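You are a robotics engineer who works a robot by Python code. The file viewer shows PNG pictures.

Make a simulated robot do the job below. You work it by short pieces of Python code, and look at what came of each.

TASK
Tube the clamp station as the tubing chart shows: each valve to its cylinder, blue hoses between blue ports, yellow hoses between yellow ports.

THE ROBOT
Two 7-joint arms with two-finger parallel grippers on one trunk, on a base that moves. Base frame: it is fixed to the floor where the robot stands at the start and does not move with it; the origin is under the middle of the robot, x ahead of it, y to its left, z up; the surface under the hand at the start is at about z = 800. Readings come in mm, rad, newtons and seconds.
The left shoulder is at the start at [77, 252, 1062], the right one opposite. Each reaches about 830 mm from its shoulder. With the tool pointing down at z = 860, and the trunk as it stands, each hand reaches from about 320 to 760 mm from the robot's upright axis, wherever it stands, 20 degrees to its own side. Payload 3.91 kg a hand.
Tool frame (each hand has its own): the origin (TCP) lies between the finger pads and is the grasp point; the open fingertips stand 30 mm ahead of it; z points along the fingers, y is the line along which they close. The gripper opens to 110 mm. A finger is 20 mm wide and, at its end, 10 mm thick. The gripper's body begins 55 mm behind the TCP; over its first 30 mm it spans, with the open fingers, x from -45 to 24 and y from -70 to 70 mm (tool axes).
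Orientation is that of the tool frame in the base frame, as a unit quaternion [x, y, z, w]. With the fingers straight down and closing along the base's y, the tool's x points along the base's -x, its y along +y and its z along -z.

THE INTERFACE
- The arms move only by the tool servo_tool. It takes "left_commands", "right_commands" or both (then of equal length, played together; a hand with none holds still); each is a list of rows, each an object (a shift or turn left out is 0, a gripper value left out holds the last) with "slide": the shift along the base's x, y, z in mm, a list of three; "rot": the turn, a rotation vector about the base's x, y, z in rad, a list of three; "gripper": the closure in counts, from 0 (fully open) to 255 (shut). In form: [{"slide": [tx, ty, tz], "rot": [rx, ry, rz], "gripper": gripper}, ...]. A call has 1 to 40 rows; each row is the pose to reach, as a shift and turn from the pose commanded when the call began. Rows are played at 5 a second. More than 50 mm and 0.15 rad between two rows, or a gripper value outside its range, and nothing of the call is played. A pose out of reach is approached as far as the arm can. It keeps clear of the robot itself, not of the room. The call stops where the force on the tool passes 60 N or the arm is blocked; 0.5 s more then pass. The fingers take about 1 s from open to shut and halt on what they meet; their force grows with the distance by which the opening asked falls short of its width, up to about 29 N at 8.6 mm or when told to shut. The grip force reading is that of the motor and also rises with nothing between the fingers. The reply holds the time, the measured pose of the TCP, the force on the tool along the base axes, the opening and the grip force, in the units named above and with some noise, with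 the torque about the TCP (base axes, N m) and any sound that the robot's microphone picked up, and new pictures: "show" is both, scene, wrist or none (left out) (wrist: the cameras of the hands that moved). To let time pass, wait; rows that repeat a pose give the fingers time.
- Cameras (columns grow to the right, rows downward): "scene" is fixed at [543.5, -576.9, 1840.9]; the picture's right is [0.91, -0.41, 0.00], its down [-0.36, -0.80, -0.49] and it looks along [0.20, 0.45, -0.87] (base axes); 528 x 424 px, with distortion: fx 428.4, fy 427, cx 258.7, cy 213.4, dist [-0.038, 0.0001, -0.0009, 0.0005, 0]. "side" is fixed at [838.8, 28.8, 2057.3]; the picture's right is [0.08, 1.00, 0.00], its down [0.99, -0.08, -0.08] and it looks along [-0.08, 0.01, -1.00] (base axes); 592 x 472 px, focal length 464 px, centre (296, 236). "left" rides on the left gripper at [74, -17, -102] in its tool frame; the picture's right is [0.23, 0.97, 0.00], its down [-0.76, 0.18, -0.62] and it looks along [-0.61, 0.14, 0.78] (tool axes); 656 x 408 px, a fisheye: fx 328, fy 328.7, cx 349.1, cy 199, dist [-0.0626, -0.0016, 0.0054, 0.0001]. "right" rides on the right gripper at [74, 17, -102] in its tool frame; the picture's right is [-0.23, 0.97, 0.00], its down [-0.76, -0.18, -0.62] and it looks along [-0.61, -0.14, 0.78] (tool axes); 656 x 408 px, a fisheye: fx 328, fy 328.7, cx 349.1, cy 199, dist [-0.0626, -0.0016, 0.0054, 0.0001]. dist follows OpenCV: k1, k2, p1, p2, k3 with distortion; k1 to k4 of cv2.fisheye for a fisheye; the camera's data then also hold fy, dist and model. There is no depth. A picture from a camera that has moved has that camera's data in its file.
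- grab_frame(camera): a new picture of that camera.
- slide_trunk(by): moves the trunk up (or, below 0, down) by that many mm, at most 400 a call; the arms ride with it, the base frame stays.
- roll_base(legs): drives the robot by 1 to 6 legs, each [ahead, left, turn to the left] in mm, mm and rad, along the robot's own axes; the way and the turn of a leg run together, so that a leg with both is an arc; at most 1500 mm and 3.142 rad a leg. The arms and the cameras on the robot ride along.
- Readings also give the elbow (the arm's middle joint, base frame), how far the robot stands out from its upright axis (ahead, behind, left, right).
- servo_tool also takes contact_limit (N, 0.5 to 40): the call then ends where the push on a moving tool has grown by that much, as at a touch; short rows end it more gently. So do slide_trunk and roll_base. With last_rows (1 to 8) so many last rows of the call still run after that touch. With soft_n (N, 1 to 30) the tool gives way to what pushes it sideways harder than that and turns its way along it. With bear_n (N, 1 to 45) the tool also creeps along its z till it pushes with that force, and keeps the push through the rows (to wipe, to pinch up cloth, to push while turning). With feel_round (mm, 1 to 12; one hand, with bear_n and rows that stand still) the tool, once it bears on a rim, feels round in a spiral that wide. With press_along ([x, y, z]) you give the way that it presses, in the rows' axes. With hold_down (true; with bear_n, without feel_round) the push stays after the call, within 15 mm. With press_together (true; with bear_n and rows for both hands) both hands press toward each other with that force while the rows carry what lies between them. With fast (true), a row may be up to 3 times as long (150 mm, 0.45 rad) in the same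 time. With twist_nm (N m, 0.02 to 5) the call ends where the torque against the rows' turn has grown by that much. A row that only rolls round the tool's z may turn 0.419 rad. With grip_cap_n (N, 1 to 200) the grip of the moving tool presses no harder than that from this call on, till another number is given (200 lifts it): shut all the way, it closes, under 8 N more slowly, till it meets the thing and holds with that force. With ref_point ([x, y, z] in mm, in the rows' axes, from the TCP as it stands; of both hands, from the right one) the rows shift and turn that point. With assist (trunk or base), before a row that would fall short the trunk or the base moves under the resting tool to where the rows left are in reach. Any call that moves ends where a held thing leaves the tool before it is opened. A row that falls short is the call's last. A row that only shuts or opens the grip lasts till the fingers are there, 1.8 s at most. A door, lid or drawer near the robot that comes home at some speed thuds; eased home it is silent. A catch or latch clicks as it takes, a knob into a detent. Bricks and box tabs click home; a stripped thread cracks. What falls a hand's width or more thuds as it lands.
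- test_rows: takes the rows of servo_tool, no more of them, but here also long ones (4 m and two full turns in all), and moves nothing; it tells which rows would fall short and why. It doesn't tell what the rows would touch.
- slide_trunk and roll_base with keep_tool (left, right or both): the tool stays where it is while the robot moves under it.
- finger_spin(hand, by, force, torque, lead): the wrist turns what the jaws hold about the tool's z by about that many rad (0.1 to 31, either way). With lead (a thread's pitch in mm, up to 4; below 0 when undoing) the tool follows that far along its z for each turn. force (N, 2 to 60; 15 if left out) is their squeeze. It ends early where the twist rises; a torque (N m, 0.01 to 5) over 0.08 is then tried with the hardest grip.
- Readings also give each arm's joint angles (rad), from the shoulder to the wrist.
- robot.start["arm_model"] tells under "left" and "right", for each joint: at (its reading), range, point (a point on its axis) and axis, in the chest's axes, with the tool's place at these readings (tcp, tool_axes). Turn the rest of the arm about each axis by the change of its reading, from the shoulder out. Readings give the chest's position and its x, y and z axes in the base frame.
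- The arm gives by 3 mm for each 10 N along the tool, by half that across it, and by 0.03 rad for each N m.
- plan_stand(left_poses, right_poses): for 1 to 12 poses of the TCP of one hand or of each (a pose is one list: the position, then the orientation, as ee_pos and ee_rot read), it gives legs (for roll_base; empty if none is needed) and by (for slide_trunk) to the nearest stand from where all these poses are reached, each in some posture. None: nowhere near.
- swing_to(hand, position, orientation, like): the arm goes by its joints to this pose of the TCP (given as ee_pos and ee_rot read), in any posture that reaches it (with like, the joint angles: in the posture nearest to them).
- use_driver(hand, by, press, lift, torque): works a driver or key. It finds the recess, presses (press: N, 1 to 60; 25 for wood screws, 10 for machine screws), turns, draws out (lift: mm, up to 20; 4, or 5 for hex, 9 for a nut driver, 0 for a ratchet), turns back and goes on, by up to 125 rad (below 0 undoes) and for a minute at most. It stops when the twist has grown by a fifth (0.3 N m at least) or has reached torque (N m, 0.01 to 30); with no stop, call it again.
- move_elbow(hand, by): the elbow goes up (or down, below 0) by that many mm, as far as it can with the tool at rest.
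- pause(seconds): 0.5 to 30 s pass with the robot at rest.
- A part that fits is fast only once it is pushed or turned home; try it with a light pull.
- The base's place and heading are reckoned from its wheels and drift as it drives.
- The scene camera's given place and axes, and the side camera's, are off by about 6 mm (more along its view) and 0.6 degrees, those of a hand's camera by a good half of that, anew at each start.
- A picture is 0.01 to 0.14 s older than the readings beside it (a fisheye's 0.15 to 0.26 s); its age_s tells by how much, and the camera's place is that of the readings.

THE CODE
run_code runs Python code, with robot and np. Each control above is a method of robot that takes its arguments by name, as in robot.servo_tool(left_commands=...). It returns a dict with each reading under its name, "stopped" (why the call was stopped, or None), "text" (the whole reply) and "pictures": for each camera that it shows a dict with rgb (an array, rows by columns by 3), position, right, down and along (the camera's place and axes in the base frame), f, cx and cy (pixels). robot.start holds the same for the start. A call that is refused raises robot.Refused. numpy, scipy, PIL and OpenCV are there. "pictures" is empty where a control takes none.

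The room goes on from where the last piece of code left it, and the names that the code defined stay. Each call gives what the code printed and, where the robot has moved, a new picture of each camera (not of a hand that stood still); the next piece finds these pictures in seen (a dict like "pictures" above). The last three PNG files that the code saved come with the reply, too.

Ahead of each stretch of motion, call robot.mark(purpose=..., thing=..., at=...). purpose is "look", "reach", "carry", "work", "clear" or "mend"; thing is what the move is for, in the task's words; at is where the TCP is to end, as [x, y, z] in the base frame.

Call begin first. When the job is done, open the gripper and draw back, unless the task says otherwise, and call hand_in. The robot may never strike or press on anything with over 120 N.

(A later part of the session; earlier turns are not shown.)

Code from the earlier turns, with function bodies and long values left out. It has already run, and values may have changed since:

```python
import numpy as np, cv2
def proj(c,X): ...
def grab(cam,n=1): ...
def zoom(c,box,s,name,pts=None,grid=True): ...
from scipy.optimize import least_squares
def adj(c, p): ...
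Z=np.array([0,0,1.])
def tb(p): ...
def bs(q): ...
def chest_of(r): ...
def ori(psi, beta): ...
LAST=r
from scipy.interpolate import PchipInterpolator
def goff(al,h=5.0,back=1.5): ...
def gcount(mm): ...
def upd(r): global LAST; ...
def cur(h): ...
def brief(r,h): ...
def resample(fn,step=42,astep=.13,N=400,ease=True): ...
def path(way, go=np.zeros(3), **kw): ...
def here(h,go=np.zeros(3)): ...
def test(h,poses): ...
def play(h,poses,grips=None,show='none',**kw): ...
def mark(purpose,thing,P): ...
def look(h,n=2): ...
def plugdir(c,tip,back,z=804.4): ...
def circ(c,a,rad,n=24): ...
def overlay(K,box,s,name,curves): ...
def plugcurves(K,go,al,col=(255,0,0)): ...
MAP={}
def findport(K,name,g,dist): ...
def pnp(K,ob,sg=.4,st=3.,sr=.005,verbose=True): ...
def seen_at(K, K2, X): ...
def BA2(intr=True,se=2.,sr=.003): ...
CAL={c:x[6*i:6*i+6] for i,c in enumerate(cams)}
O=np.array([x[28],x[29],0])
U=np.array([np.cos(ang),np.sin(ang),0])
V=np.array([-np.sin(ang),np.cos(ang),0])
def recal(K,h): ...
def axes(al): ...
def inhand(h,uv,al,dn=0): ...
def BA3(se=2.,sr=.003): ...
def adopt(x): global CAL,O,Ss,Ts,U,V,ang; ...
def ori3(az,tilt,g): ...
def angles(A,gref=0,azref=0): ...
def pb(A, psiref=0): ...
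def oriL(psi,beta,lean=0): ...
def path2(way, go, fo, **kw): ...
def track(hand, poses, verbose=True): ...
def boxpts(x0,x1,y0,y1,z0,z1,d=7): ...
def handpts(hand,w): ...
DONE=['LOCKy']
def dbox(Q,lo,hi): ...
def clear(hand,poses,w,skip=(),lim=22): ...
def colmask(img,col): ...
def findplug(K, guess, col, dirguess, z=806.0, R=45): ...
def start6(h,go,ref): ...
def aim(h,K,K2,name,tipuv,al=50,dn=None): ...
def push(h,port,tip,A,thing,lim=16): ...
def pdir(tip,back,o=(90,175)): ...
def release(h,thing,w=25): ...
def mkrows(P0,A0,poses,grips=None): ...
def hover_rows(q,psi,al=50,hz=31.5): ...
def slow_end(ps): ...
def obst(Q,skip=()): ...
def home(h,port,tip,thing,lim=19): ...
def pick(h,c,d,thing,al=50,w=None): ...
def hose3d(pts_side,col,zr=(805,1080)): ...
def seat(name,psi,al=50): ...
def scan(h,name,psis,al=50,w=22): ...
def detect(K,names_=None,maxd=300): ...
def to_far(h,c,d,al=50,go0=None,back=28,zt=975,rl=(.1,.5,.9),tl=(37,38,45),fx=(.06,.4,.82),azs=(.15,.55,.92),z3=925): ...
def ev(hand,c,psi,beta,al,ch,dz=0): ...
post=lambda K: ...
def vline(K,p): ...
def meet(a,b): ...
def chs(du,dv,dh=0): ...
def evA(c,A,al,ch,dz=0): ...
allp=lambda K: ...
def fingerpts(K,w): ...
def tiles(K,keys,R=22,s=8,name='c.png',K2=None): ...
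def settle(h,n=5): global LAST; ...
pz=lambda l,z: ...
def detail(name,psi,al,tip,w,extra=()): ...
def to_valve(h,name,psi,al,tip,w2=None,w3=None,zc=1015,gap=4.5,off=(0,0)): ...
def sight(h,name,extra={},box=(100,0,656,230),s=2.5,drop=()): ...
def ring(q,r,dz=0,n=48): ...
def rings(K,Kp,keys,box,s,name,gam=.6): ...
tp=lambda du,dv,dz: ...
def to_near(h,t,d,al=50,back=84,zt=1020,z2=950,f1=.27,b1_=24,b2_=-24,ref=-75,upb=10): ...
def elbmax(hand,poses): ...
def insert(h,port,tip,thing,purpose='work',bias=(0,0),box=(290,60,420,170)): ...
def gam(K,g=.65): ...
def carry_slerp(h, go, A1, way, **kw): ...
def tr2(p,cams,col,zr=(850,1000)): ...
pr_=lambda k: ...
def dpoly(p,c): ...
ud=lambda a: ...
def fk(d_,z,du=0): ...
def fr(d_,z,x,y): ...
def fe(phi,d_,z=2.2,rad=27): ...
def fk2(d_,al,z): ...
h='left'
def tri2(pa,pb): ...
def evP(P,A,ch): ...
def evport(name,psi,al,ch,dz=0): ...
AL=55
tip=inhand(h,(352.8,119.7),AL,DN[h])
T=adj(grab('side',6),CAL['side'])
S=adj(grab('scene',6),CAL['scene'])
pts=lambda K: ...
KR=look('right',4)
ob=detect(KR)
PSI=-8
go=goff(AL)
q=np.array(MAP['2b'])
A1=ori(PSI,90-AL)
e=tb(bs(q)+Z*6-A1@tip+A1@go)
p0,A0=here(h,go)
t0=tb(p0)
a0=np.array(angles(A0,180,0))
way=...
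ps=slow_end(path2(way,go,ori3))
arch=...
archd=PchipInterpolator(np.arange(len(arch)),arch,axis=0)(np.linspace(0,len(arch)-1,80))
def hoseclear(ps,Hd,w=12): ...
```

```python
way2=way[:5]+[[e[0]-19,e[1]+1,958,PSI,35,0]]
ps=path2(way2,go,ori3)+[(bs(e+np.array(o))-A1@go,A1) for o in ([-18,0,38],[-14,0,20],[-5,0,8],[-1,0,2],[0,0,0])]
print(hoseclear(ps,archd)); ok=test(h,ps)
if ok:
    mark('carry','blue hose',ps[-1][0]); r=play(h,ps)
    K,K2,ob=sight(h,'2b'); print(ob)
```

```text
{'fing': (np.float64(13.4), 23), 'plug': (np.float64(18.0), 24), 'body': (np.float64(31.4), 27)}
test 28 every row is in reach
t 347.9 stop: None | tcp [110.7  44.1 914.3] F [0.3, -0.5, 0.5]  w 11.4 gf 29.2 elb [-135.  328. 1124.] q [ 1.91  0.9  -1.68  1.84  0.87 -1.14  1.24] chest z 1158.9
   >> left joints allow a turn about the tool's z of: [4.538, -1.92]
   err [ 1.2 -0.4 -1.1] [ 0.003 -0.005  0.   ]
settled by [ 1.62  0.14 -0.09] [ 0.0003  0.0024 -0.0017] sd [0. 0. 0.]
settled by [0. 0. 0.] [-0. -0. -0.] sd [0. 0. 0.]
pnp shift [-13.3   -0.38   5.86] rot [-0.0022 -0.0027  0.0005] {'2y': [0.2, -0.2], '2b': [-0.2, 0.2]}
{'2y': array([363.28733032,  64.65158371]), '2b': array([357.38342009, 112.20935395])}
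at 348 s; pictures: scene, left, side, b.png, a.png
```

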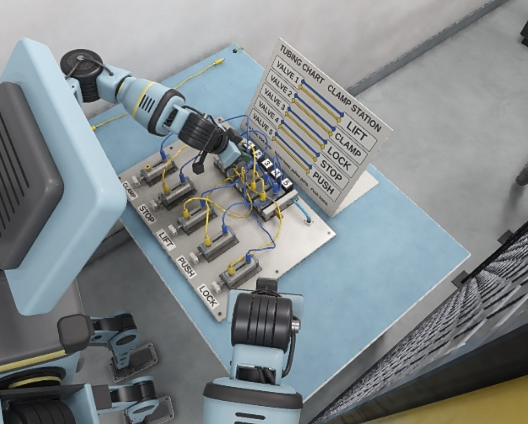

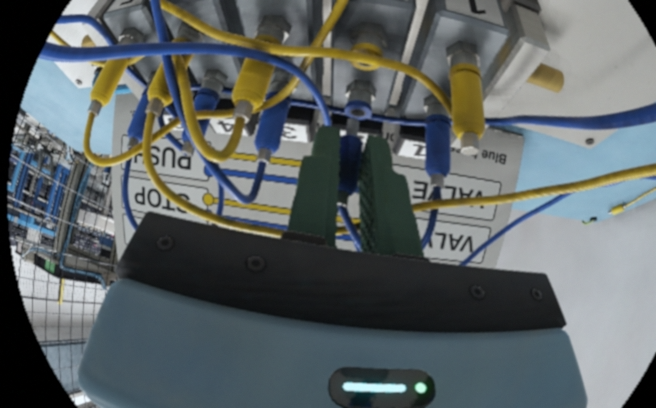

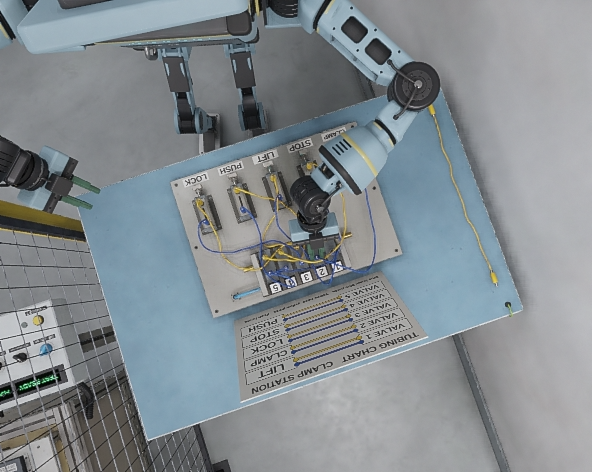

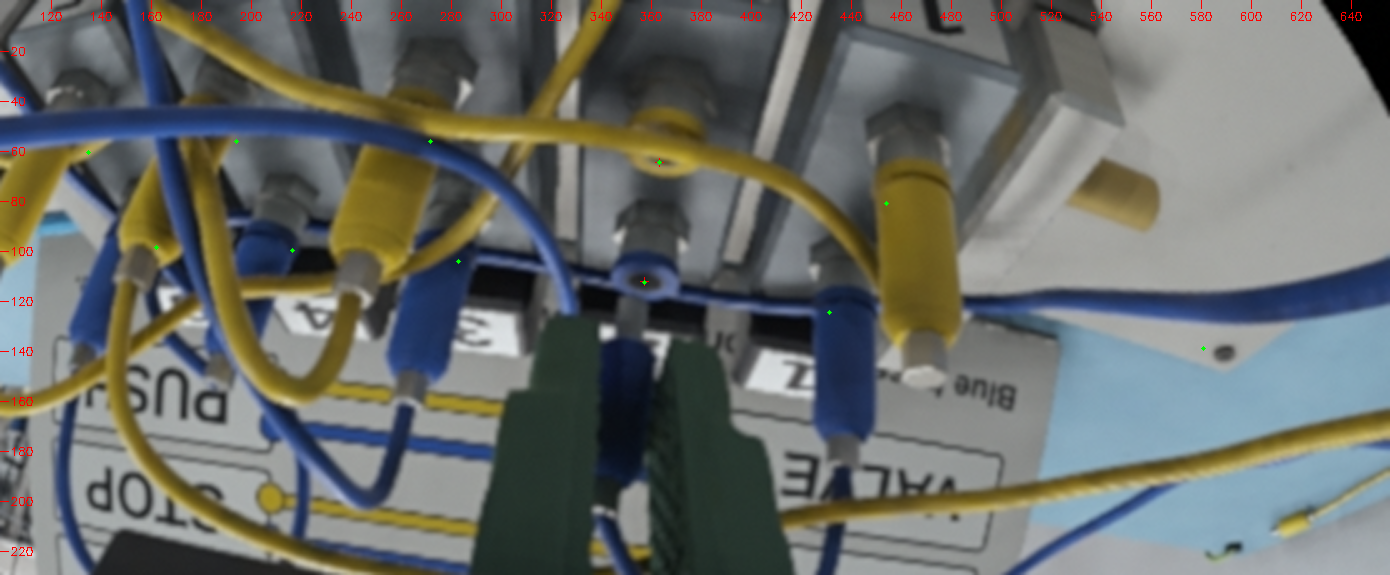

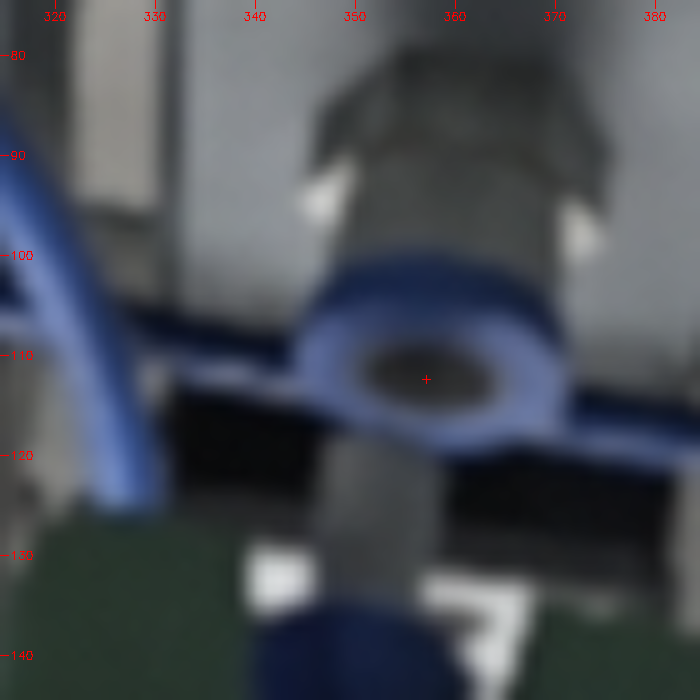

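```python
K=look(h,6)
zoom(gam(K),(410,30,610,200),6,'a.png'); zoom(gam(K),(140,10,310,180),7,'b.png'); zoom(gam(K),(330,15,400,145),9,'c.png')
```

```text
at 348 s; pictures: a.png, b.png, c.png
```

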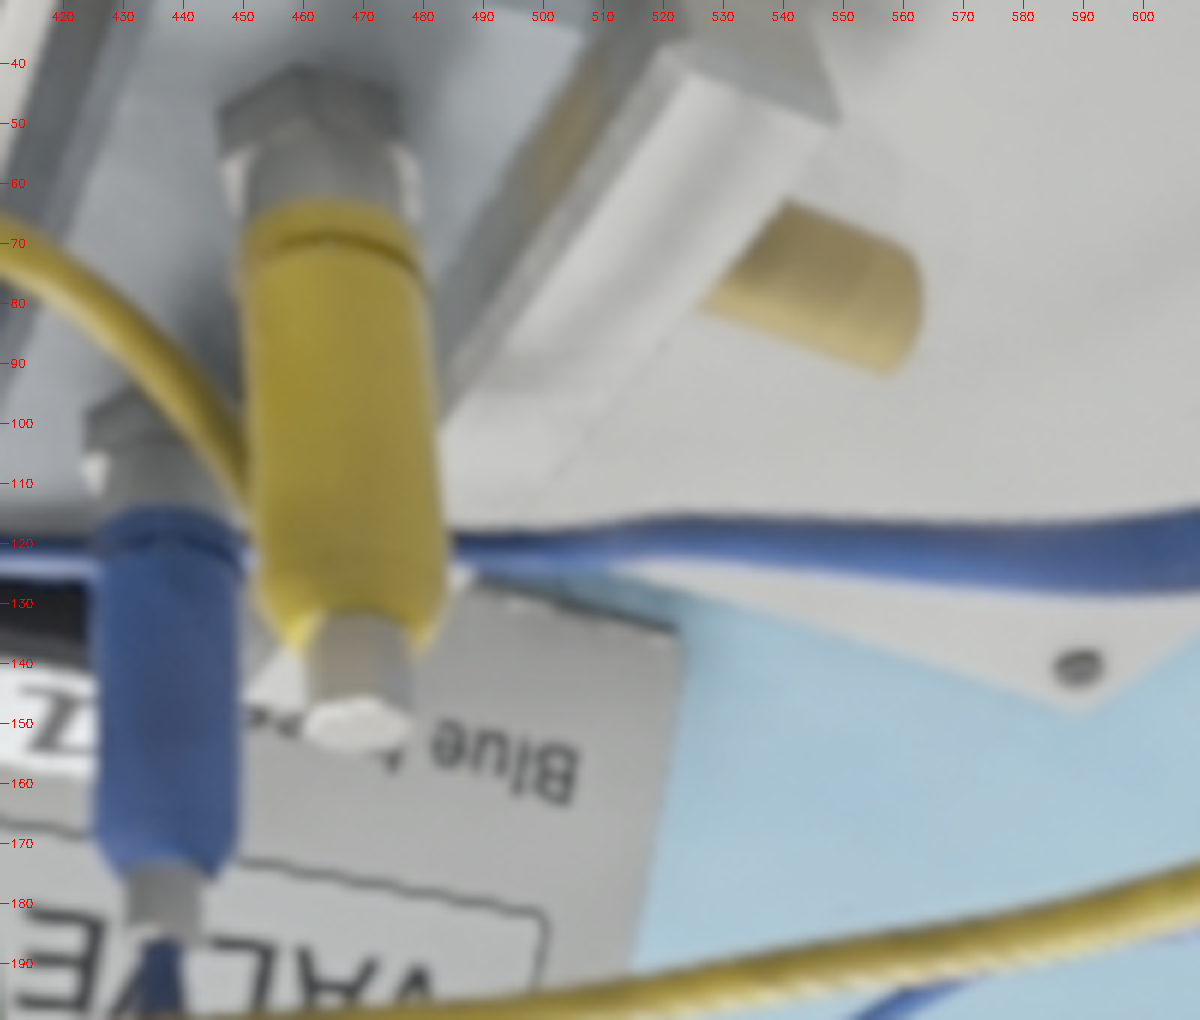

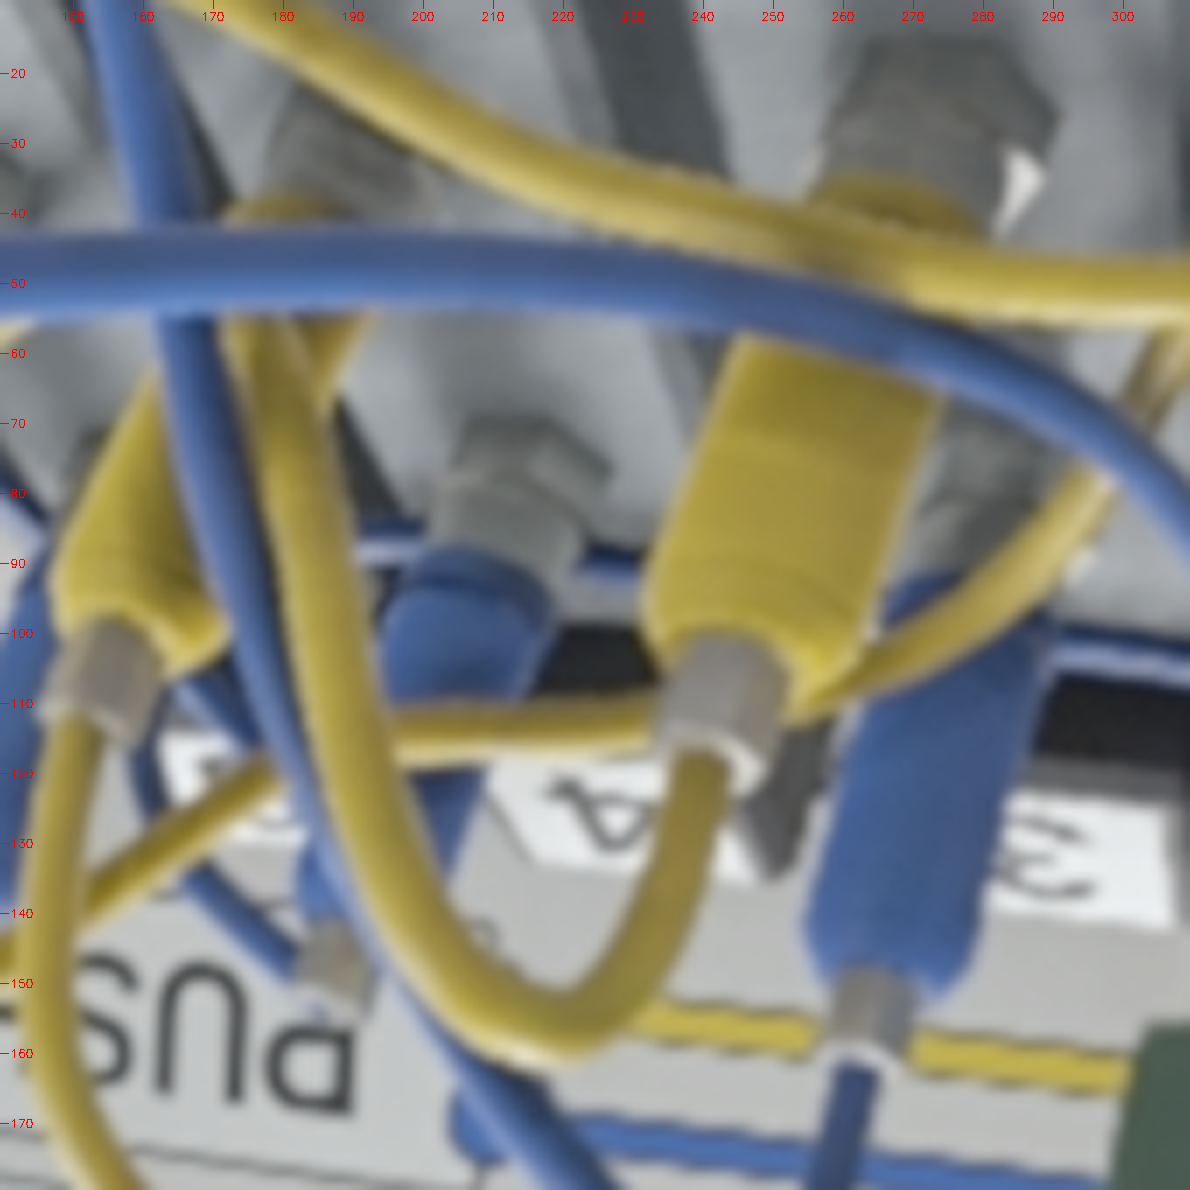

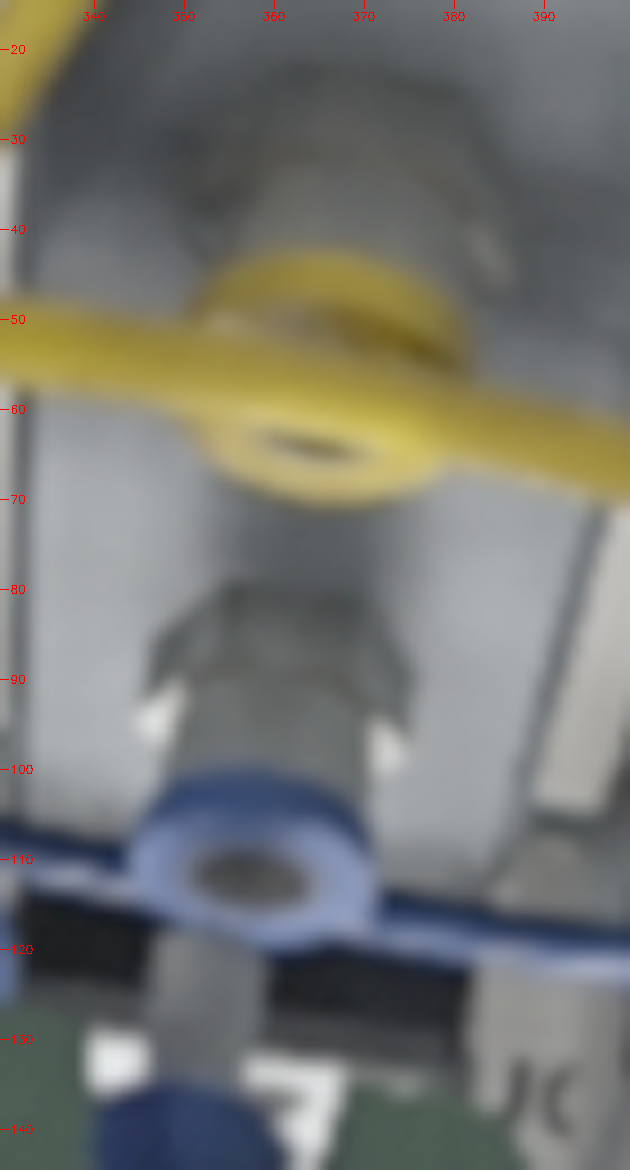

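```python
def pnp2(K,ob,tails,sg=.5,st=5.,sr=.006,ht0=36.):
    ks=list(ob); kt=list(tails); X=np.array([bs(MAP[k]) for k in ks]); Xt=np.array([bs(MAP[k]) for k in kt]); uv=np.array([ob[k] for k in ks]+[tails[k] for k in kt],float)
    XX=lambda p:np.vstack([X,Xt+Z*p[6]])
    def res(p): return np.r_[((proj(adj(K,p[:6]),XX(p))-uv)/sg).ravel(),p[:3]/st,p[3:6]/sr,(p[6]-ht0)/3]
    s=least_squares(res,np.r_[np.zeros(6),ht0],loss='soft_l1',x_scale=[1,1,1,.003,.003,.003,1]); K2=adj(K,s.x[:6])
    print('pnp shift',(tb(K2['position'])-tb(K['position'])).round(2),'rot',s.x[3:6].round(4),'ht',s.x[6].round(2),{k:e.round(1).tolist() for k,e in zip(ks+kt,proj(K2,XX(s.x))-uv)})
    return K2
K2=pnp2(K,{'2b':(357.2,112.1),'sfl':(589.3,140.8),'2y':(365.7,60.)},{'1y':(469.3,150.5),'1b':(436.7,185.5),'3y':(240,118.3),'3b':(262.5,160.5),'4y':(151.7,113.5)})
port,tip=aim(h,K,K2,'2b',(352.8,119.7),AL); print('port seen at',tb(port).round(1),MAP['2b'])
rings(K,K2,['2b','2y','1y','1b','3y','3b','4y'],(220,15,500,200),4.5,'a.png')
```

```text
pnp shift [-1.53 -1.59 -3.58] rot [-0.0146  0.0018 -0.0021] ht 33.12 {'2b': [0.5, 0.1], 'sfl': [0.2, -0.1], '2y': [-0.3, -0.1], '1y': [0.1, -0.2], '1b': [-0.4, 0.2], '3y': [0.6, -0.1], '3b': [-0.4, 0.9], '4y': [-0.0, -0.1]}
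tip in tool [ 7.86  0.1  46.98] tip - port [ 2.53 -1.94  3.32]
port seen at [130.3  43.1 868. ] [130.          42.         866.42235358]
at 348 s; pictures: a.png
```

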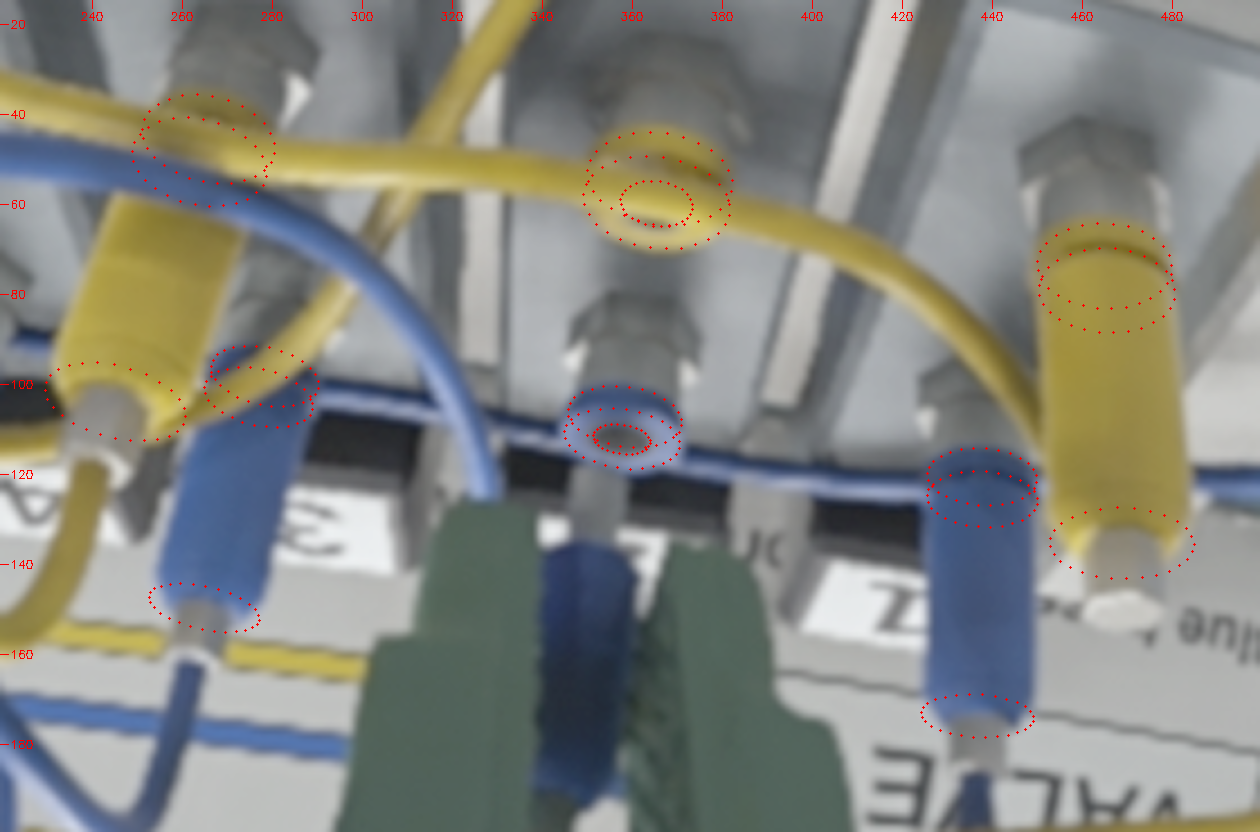

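```python
snap,K=insert(h,port,tip,'blue hose',box=(290,50,420,170))
if snap: DONE.append('2b')
```

```text
t 349.6 stop: None | tcp [108.1  45.5 903.8] F [1.5, -0.2, 4.1]  w 11.4 gf 29.6 elb [-136.  333. 1120.] q [ 1.89  0.91 -1.68  1.84  0.83 -1.13  1.26] chest z 1158.9
   >> left joints allow a turn about the tool's z of: [4.712, -1.92]
tip - port [-1.26 -0.3  -6.87]
t 351.5 stop: stopped in row 7 (left hand): the force on the tool changed by as much as was asked; the commanded pose now lies on the row's line, as far along as the tool got | tcp [109.9  45.2 898.2] F [0.7, 0.3, 2.6]  w 11.4 gf 29.1 elb [-135.  331. 1111.] q [ 1.87  0.9  -1.68  1.83  0.82 -1.13  1.26] chest z 1158.3
   >> left joints allow a turn about the tool's z of: [4.712, -3.142]
   >> heard: snap
   >> stopped in row 7 (left hand): the force on the tool changed by as much as was asked; the commanded pose now lies on the row's line, as far along as the tool got
tip - port [  0.46  -0.58 -12.5 ]
SNAP True
at 352 s; pictures: scene, left, side, a.png
```

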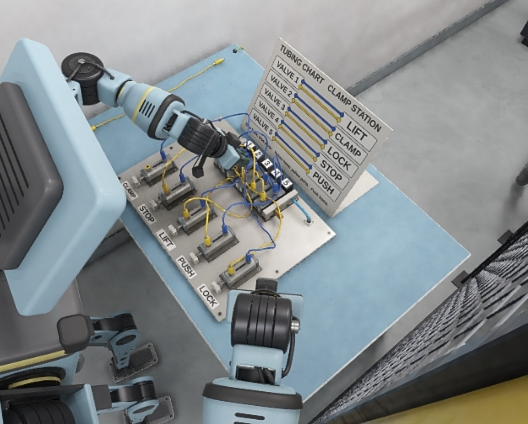

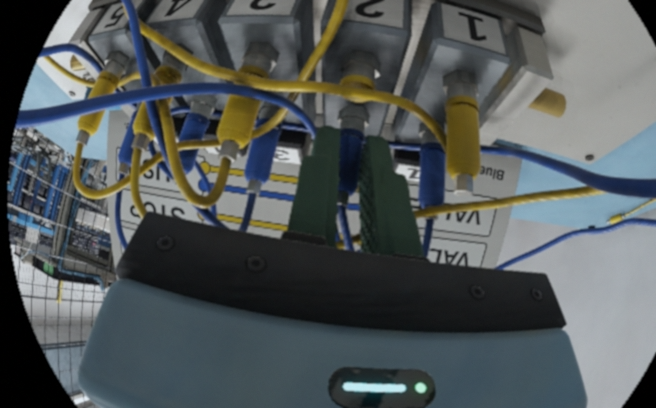

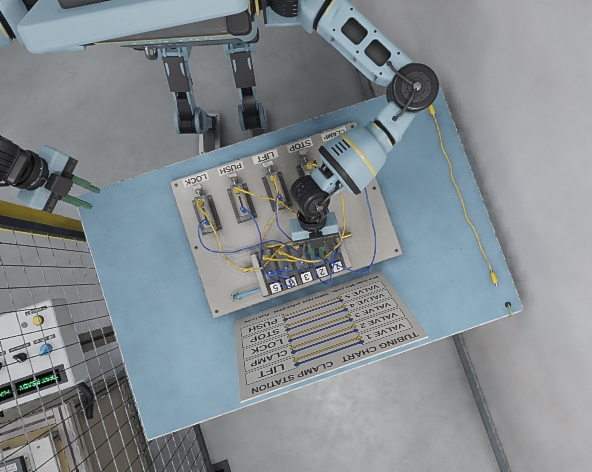

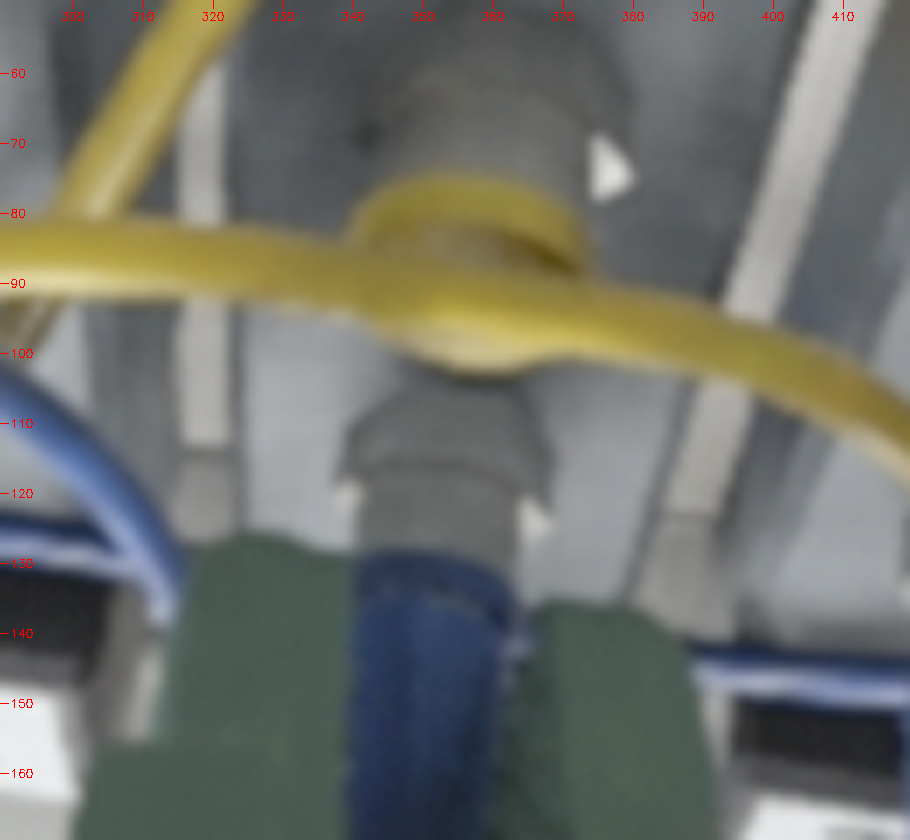

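```python
r=release(h,'blue hose',22); brief(r,h)
chn=chest_of(LAST)
T=adj(grab('side',4),CAL['side']); c5,d5=findplug(T,[-159,483,806],'y',180)
for al in (40,43,46,50):
    print(al,[(dd,evA(c5,ori(dd,-al),al,chn),evA(c5,ori(dd,-al),al,chn,60),evA(c5,ori(dd,-al),al,chn,120)) for dd in (-1,-15,15)])
print([(p,evport('CLAMPy',p,46,chn),evport('CLAMPy',p,46,chn,50)) for p in (-135,-120,-108,-95,-80,-60)])
AL=46; ps=to_near(h,[c5[0]+1,c5[1]+1],d5-180,AL,back=70,zt=1020,z2=950,ref=0); test(h,ps); track(h,ps); print(elbmax(h,ps)); clear(h,ps,24,['2b'],30); print(hoseclear(ps,archd,24))
```

```text
t 352.1 stop: None | tcp [108.4  46.5 896.6] F [-0.6, 0.4, -0.5] [-0.06, 0.26, 1.21] w 22.2 gf 0.1 elb [-137.  331. 1114.] q [ 1.87  0.9  -1.68  1.83  0.83 -1.13  1.26] chest z 1158.5
   >> left joints allow a turn about the tool's z of: [4.712, -3.142]
plug at [-159.2  481.8] dir 179.4 / 179.8 len 30.3 wid 14.8
40 [(-1, '0.30/459-462', '0.15/467-469', '0.10/465-469'), (-15, '0.27/462-463', '0.11/470-471', '0.14/464-472'), (15, '0.29/457-462', '0.14/468-470', '0.10/467-470')]
43 [(-1, '0.25/451-458', '0.04/466-466', '0.00/467-467'), (-15, '0.25/455-460', 'NONE', '0.03/466-466'), (15, '0.28/449-457', '0.05/466-466', '0.00/468-468')]
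46 [(-1, '0.26/442-453', '0.06/460-462', 'NONE'), (-15, '0.24/447-455', '0.02/463-463', 'NONE'), (15, '0.23/444-452', '0.05/461-462', 'NONE')]
50 [(-1, '0.20/431-445', '0.05/452-452', 'NONE'), (-15, '0.23/436-449', '0.02/456-456', 'NONE'), (15, '0.20/432-443', '0.04/452-452', 'NONE')]
[(-135, '0.52/409-444', '0.46/424-448'), (-120, '0.62/459-460', '0.56/464-464'), (-108, '0.54/469-471', '0.55/467-474'), (-95, '0.53/469-479', '0.49/453-481'), (-80, '0.40/457-484', '0.36/448-485'), (-60, '0.22/416-485', '0.17/427-485')]
test 18 every row is in reach
0: elb [-142.  338. 1113.] mg 0.62 jump 0.08 q [ 1.9  0.9 -1.6  1.9  0.8 -1.2  1.2]
3: elb [-176.  384. 1151.] mg 0.37 jump 0.11 q [ 2.   1.1 -1.5  2.1  1.1 -1.4  1.2]
6: elb [-245.  439. 1145.] mg 0.35 jump 0.18 q [ 1.8  1.4 -1.1  2.2  1.4 -1.6  0.9]
9: elb [-300.  465. 1139.] mg 0.21 jump 0.89 q [ 0.7  1.5 -0.   2.   1.6 -1.8  0.7]
12: elb [-322.  469. 1198.] mg 0.23 jump 0.09 q [ 0.8  1.7 -0.4  1.8  1.8 -1.8  0.4]
15: elb [-303.  466. 1155.] mg 0.11 jump 0.26 q [ 0.3  1.6 -0.2  1.5  1.7 -1.9  0.1]
16: elb [-259.  444. 1187.] mg 0.33 jump 0.61 q [-0.3  1.8  0.1  1.3  2.  -1.7 -0. ]
17: elb [-243.  435. 1183.] mg 0.37 jump 0.17 q [-0.5  1.9  0.1  1.3  2.  -1.6 -0.1]
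elbow v 469 (bound 473) margin 0.11 n 18
clearance {('fing', 'valves'): (29.7, 0), ('fing', 'ports'): (22.8, 0), ('fing', 'plugs'): (7.0, 0), ('body', 'wall'): (11.4, 17), ('wrist', 'wall'): (18.4, 17), ('fing', 'table'): (28.6, 17)}
{'fing': (np.float64(19.7), 0), 'body': (np.float64(31.5), 0), 'plug': (np.float64(26.7), 1)}
at 352 s; pictures: scene, left, side
```

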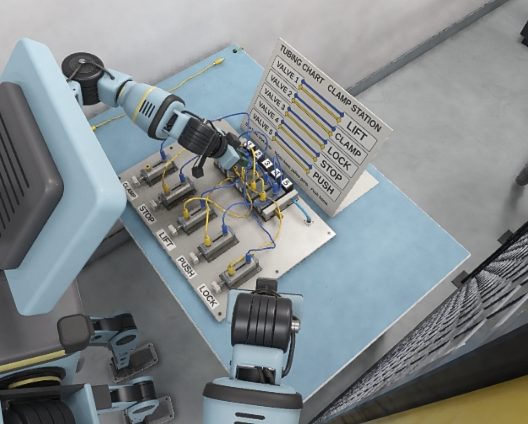

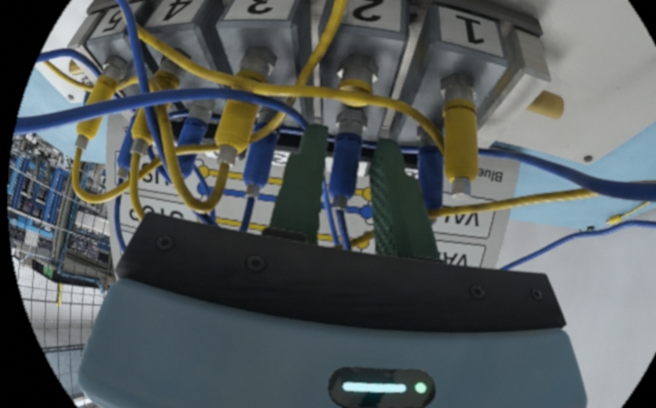

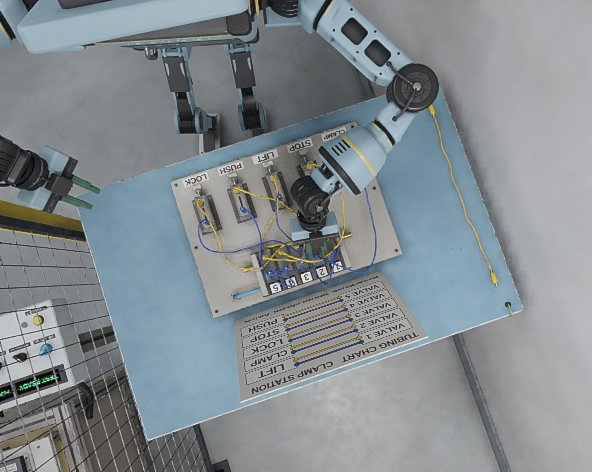

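```python
AL=44
for dd in (0,-6,-10,-14):
    A=ori(dd,-AL); P=bs(c5)-A@goff(AL); print(dd,evP(P,A,chn),end=' '); clear(h,[(P,A)],30,[],45)
go=goff(AL); s0=start6(h,go,0); p0,A0=here(h,go); bk=tb(p0-A0[:,2]*70+Z*10); b1=tb(p0-A0[:,2]*35+Z*6); DD=-10
way=[s0,[*b1,*s0[3:]],[*bk,*s0[3:]],[35,160,1010,-8,20,0],[-95,390,940,-10,-20,0],[-150,470,868,DD,-38,0],[c5[0]+1,c5[1]-1,834,DD,-AL,0]]
ps=slow_end(path2(way,go,oriL,step=38)); test(h,ps); track(h,ps); print(elbmax(h,ps)); clear(h,ps,24,['2b'],30); print(hoseclear(ps,archd,24))
S=adj(grab('scene',4),CAL['scene'])
for p in [(368,190),(373,210),(376,235),(373,258),(362,270),(348,274)]: tr2(p,[S],'b',(820,1030))
```

```text
0 0.24/449-456 clearance {('fing', 'table'): (0.6, 0), ('body', 'table'): (37.4, 0), ('body', 'wall'): (12.2, 0), ('wrist', 'wall'): (18.3, 0)}
-6 0.23/451-457 clearance {('fing', 'table'): (0.6, 0), ('body', 'table'): (37.4, 0), ('body', 'wall'): (16.4, 0), ('wrist', 'wall'): (33.8, 0)}
-10 0.27/452-457 clearance {('fing', 'table'): (0.6, 0), ('body', 'table'): (37.4, 0), ('body', 'wall'): (19.6, 0), ('wrist', 'wall'): (44.0, 0)}
-14 0.27/453-458 clearance {('fing', 'table'): (0.6, 0), ('body', 'table'): (37.4, 0), ('body', 'wall'): (23.1, 0)}
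test 19 every row is in reach
0: elb [-142.  338. 1112.] mg 0.62 jump 0.08 q [ 1.8  0.9 -1.6  1.9  0.8 -1.2  1.2]
3: elb [-172.  380. 1151.] mg 0.41 jump 0.12 q [ 2.   1.1 -1.5  2.1  1.1 -1.4  1.2]
6: elb [-229.  428. 1145.] mg 0.40 jump 0.13 q [ 1.9  1.3 -1.2  2.1  1.4 -1.6  0.8]
9: elb [-286.  460. 1155.] mg 0.28 jump 0.29 q [ 2.   1.5 -1.4  2.   1.6 -1.7  0.5]
10: elb [-298.  464. 1140.] mg 0.18 jump 1.12 q [ 0.9  1.5 -0.3  1.9  1.6 -1.8  0.5]
12: elb [-317.  469. 1189.] mg 0.26 jump 0.16 q [ 0.7  1.7 -0.4  1.8  1.8 -1.7  0.3]
15: elb [-311.  468. 1173.] mg 0.20 jump 0.16 q [ 0.6  1.7 -0.5  1.6  1.7 -1.8  0. ]
18: elb [-298.  462. 1110.] mg 0.06 jump 0.01 q [ 0.7  1.5 -0.7  1.4  1.5 -2.  -0. ]
elbow v 470 (bound 474) margin 0.05 n 19
clearance {('fing', 'valves'): (28.4, 0), ('fing', 'ports'): (21.6, 0), ('fing', 'plugs'): (6.0, 0), ('body', 'wall'): (20.6, 18), ('fing', 'table'): (28.6, 18)}
{'fing': (np.float64(20.5), 0), 'body': (np.float64(30.6), 0), 'plug': (np.float64(23.8), 1)}
b (368, 190) []
b (373, 210) []
b (376, 235) [[126.0, 201.0, 895.0]]
b (373, 258) [[178.0, 173.0, 904.0]]
b (362, 270) [[201.0, 147.0, 830.0], [197.0, 132.0, 936.0]]
b (348, 274) [[197.0, 102.0, 884.0]]
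at 352 s; pictures: scene, side
```

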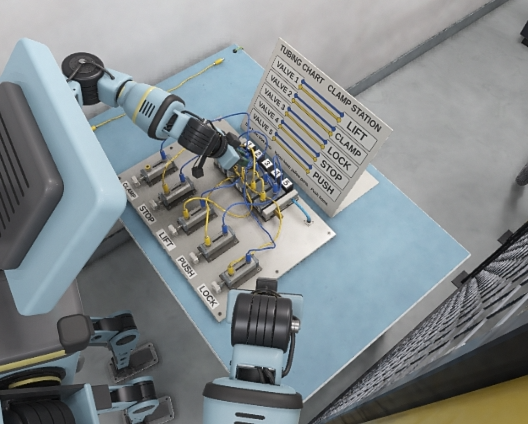

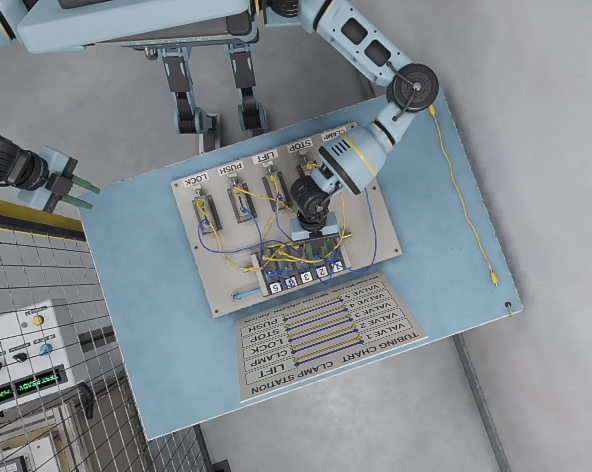

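```python
AL=43; go=goff(AL); s0=start6(h,go,0); p0,A0=here(h,go); bk=tb(p0-A0[:,2]*70+Z*10); b1=tb(p0-A0[:,2]*35+Z*6)
way=[s0,[*b1,*s0[3:]],[*bk,*s0[3:]],[35,160,1010,-8,20,0],[-95,390,940,-10,-20,0],[-150,470,868,DD,-37,0],[c5[0]+1,c5[1]-1,834,DD,-AL,0]]
ps=slow_end(path2(way,go,oriL,step=38)); ok=test(h,ps)
tp_=goff(AL)+axes(AL)[0]*24; print([(p,detail('CLAMPy',p,AL,tp_,24),evport('CLAMPy',p,AL,chn)) for p in (-120,-108,-95)])
if ok:
    mark('reach','yellow hose',ps[-1][0]); r=play(h,ps,[gcount(22)]*5+[gcount(32)]*(len(ps)-5))
    settle(h,1); K=look(h,2); c1,d1=findplug(K,c5,'y',180); zoom(gam(K),(280,80,440,240),5,'a.png')
```

```text
test 19 every row is in reach
[(-120, {'f:CLAMPb': 11.3}, '0.58/458-459'), (-108, {'f:CLAMPb': 15.9}, '0.47/468-470'), (-95, {'f:CLAMPb': 18.9}, '0.55/469-479')]
t 356.3 stop: None | tcp [-144.8  479.7  860. ] F [0.5, 0.0, 0.3]  w 31.6 gf 0.0 elb [-294.  466. 1133.] q [ 1.67  1.53 -1.68  1.42  1.6  -1.86 -0.04] chest z 1158.7
   >> left joints allow a turn about the tool's z of: [2.967, -2.967]
   err [-2.1  1.   2.6] [-0.005 -0.001  0.   ]
settled by [ 0.52 -1.67  0.26] [-0.0005  0.0015 -0.0008] sd [0. 0. 0.]
plug at [-160.4  482.9] dir 180.0 / 180.2 len 29.5 wid 13.5
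at 356 s; pictures: scene, left, side, a.png
```

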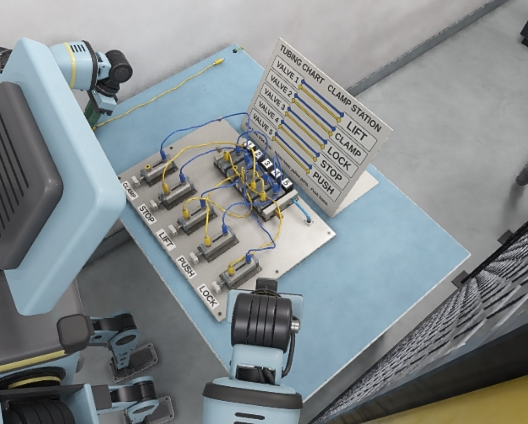

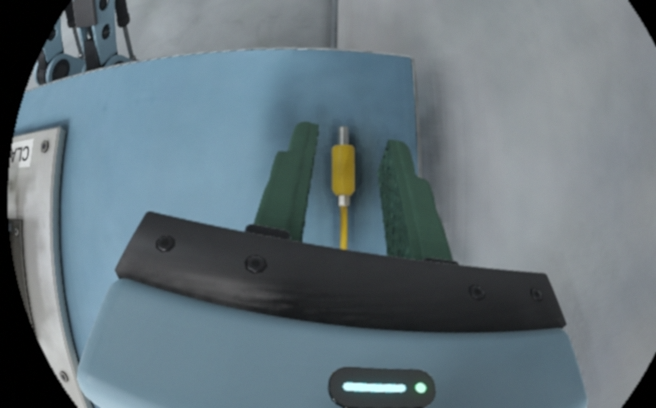

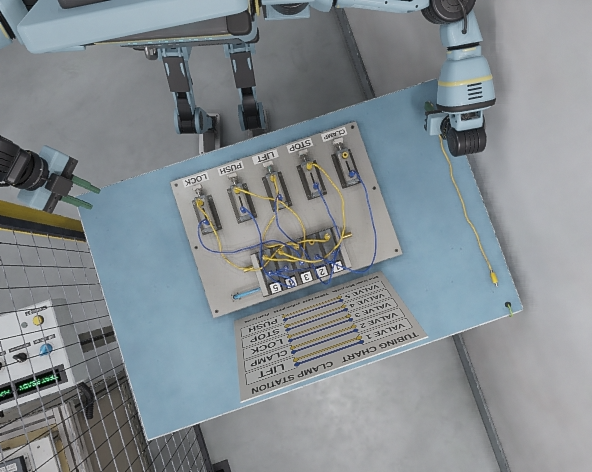

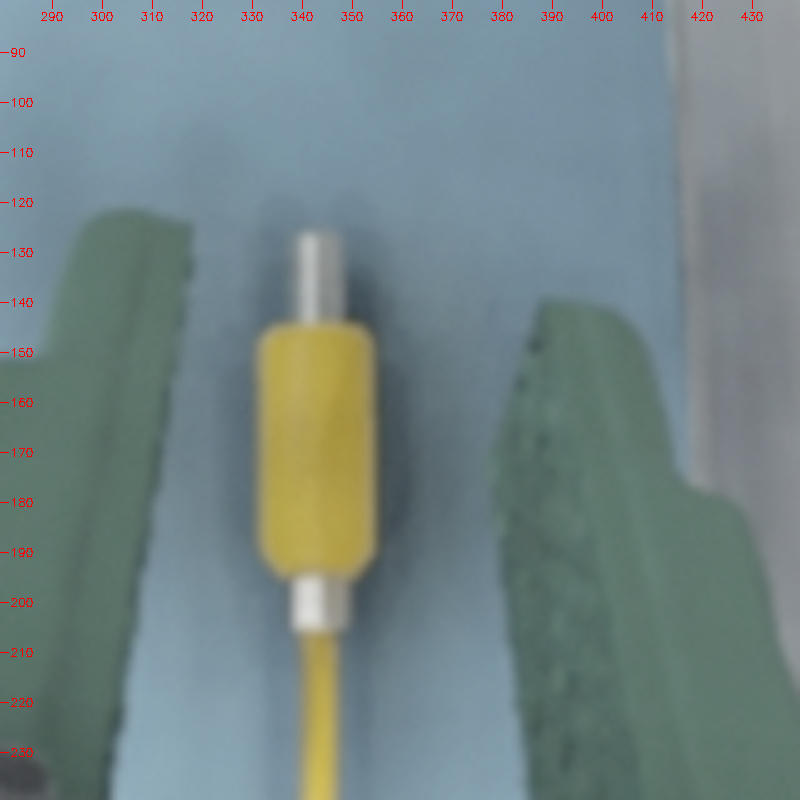

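```python
r=pick(h,c1,172,'yellow hose',AL)
K=look(h,2); zoom(gam(K),(315,75,395,205),8,'b.png')
```

```text
t 359.4 stop: None | tcp [-144.2  481.3  829.2] F [0.4, 0.4, 0.0]  w 11.8 gf 29.6 elb [-283.  453. 1124.] q [ 1.6   1.48 -1.7   1.35  1.63 -1.78 -0.04] chest z 1158.7
   >> left joints allow a turn about the tool's z of: [2.967, -2.967]
   >> a touch in row 10; it went on from row 12
grasp at [-159.3  483.5  805.7]
at 359 s; pictures: scene, left, side, a.png, b.png
```

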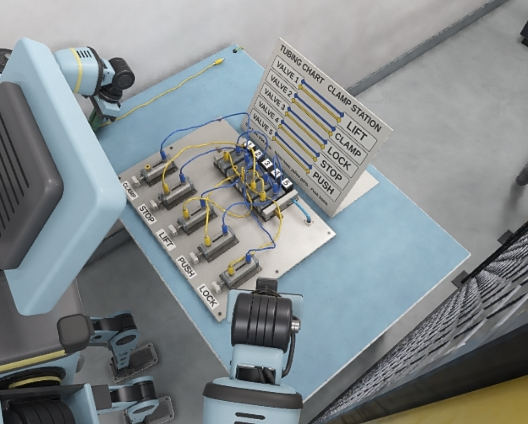

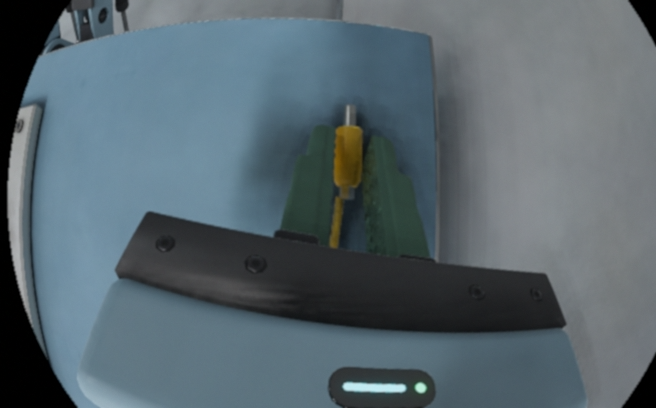

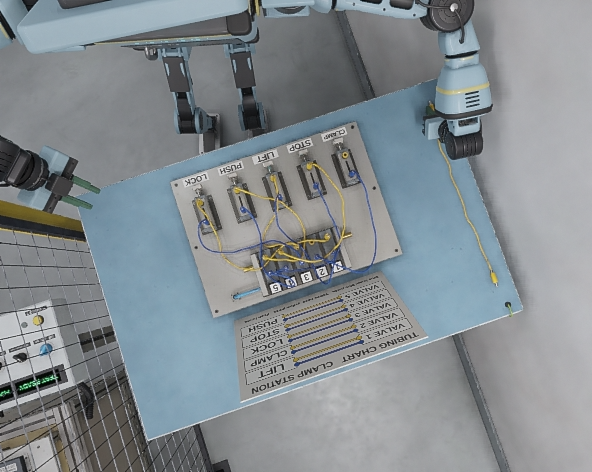

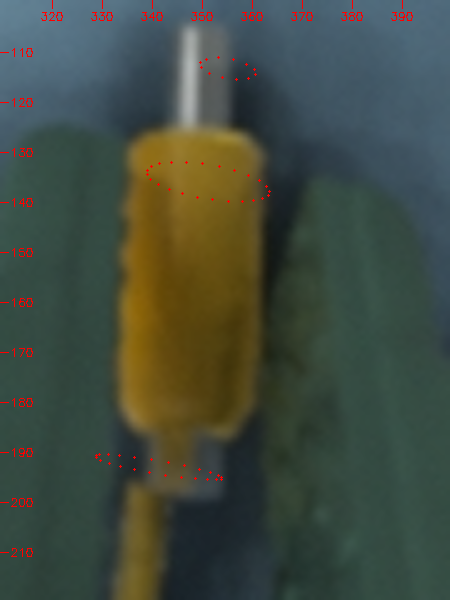

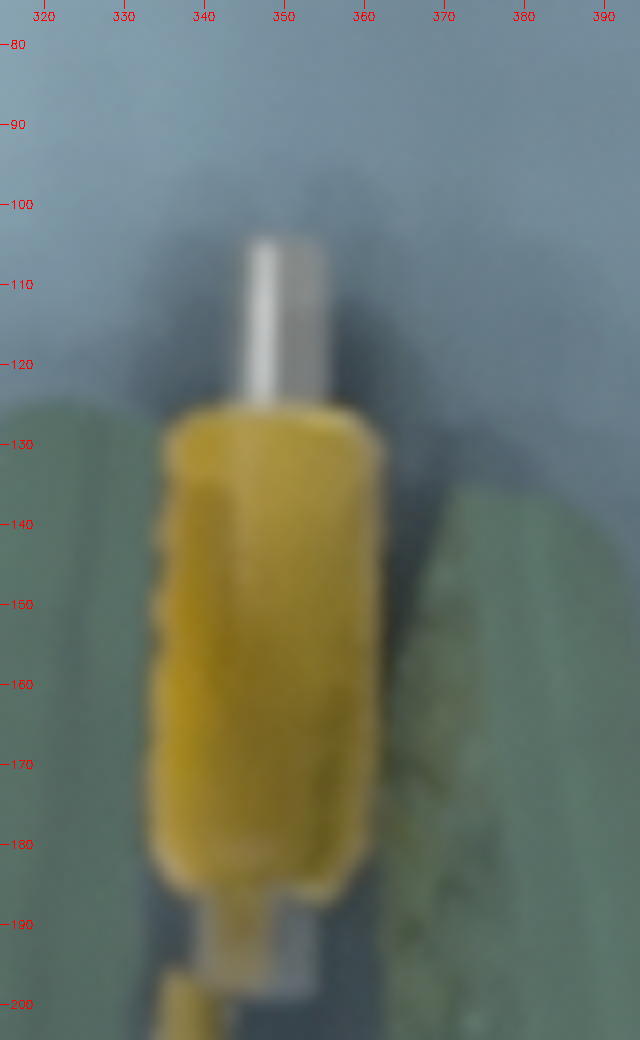

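```python
for i in range(3): K=look(h,2)
print(K['given'].get('age_s')); overlay(gam(K),(310,90,400,250),6,'a.png',plugcurves(K,go,AL)); zoom(gam(K),(315,75,395,205),8,'b.png')
r=robot.grab_frame(camera='left'); print(r['text'])
```

```text
0.226
taken
at 359 s; pictures: a.png, b.png
```

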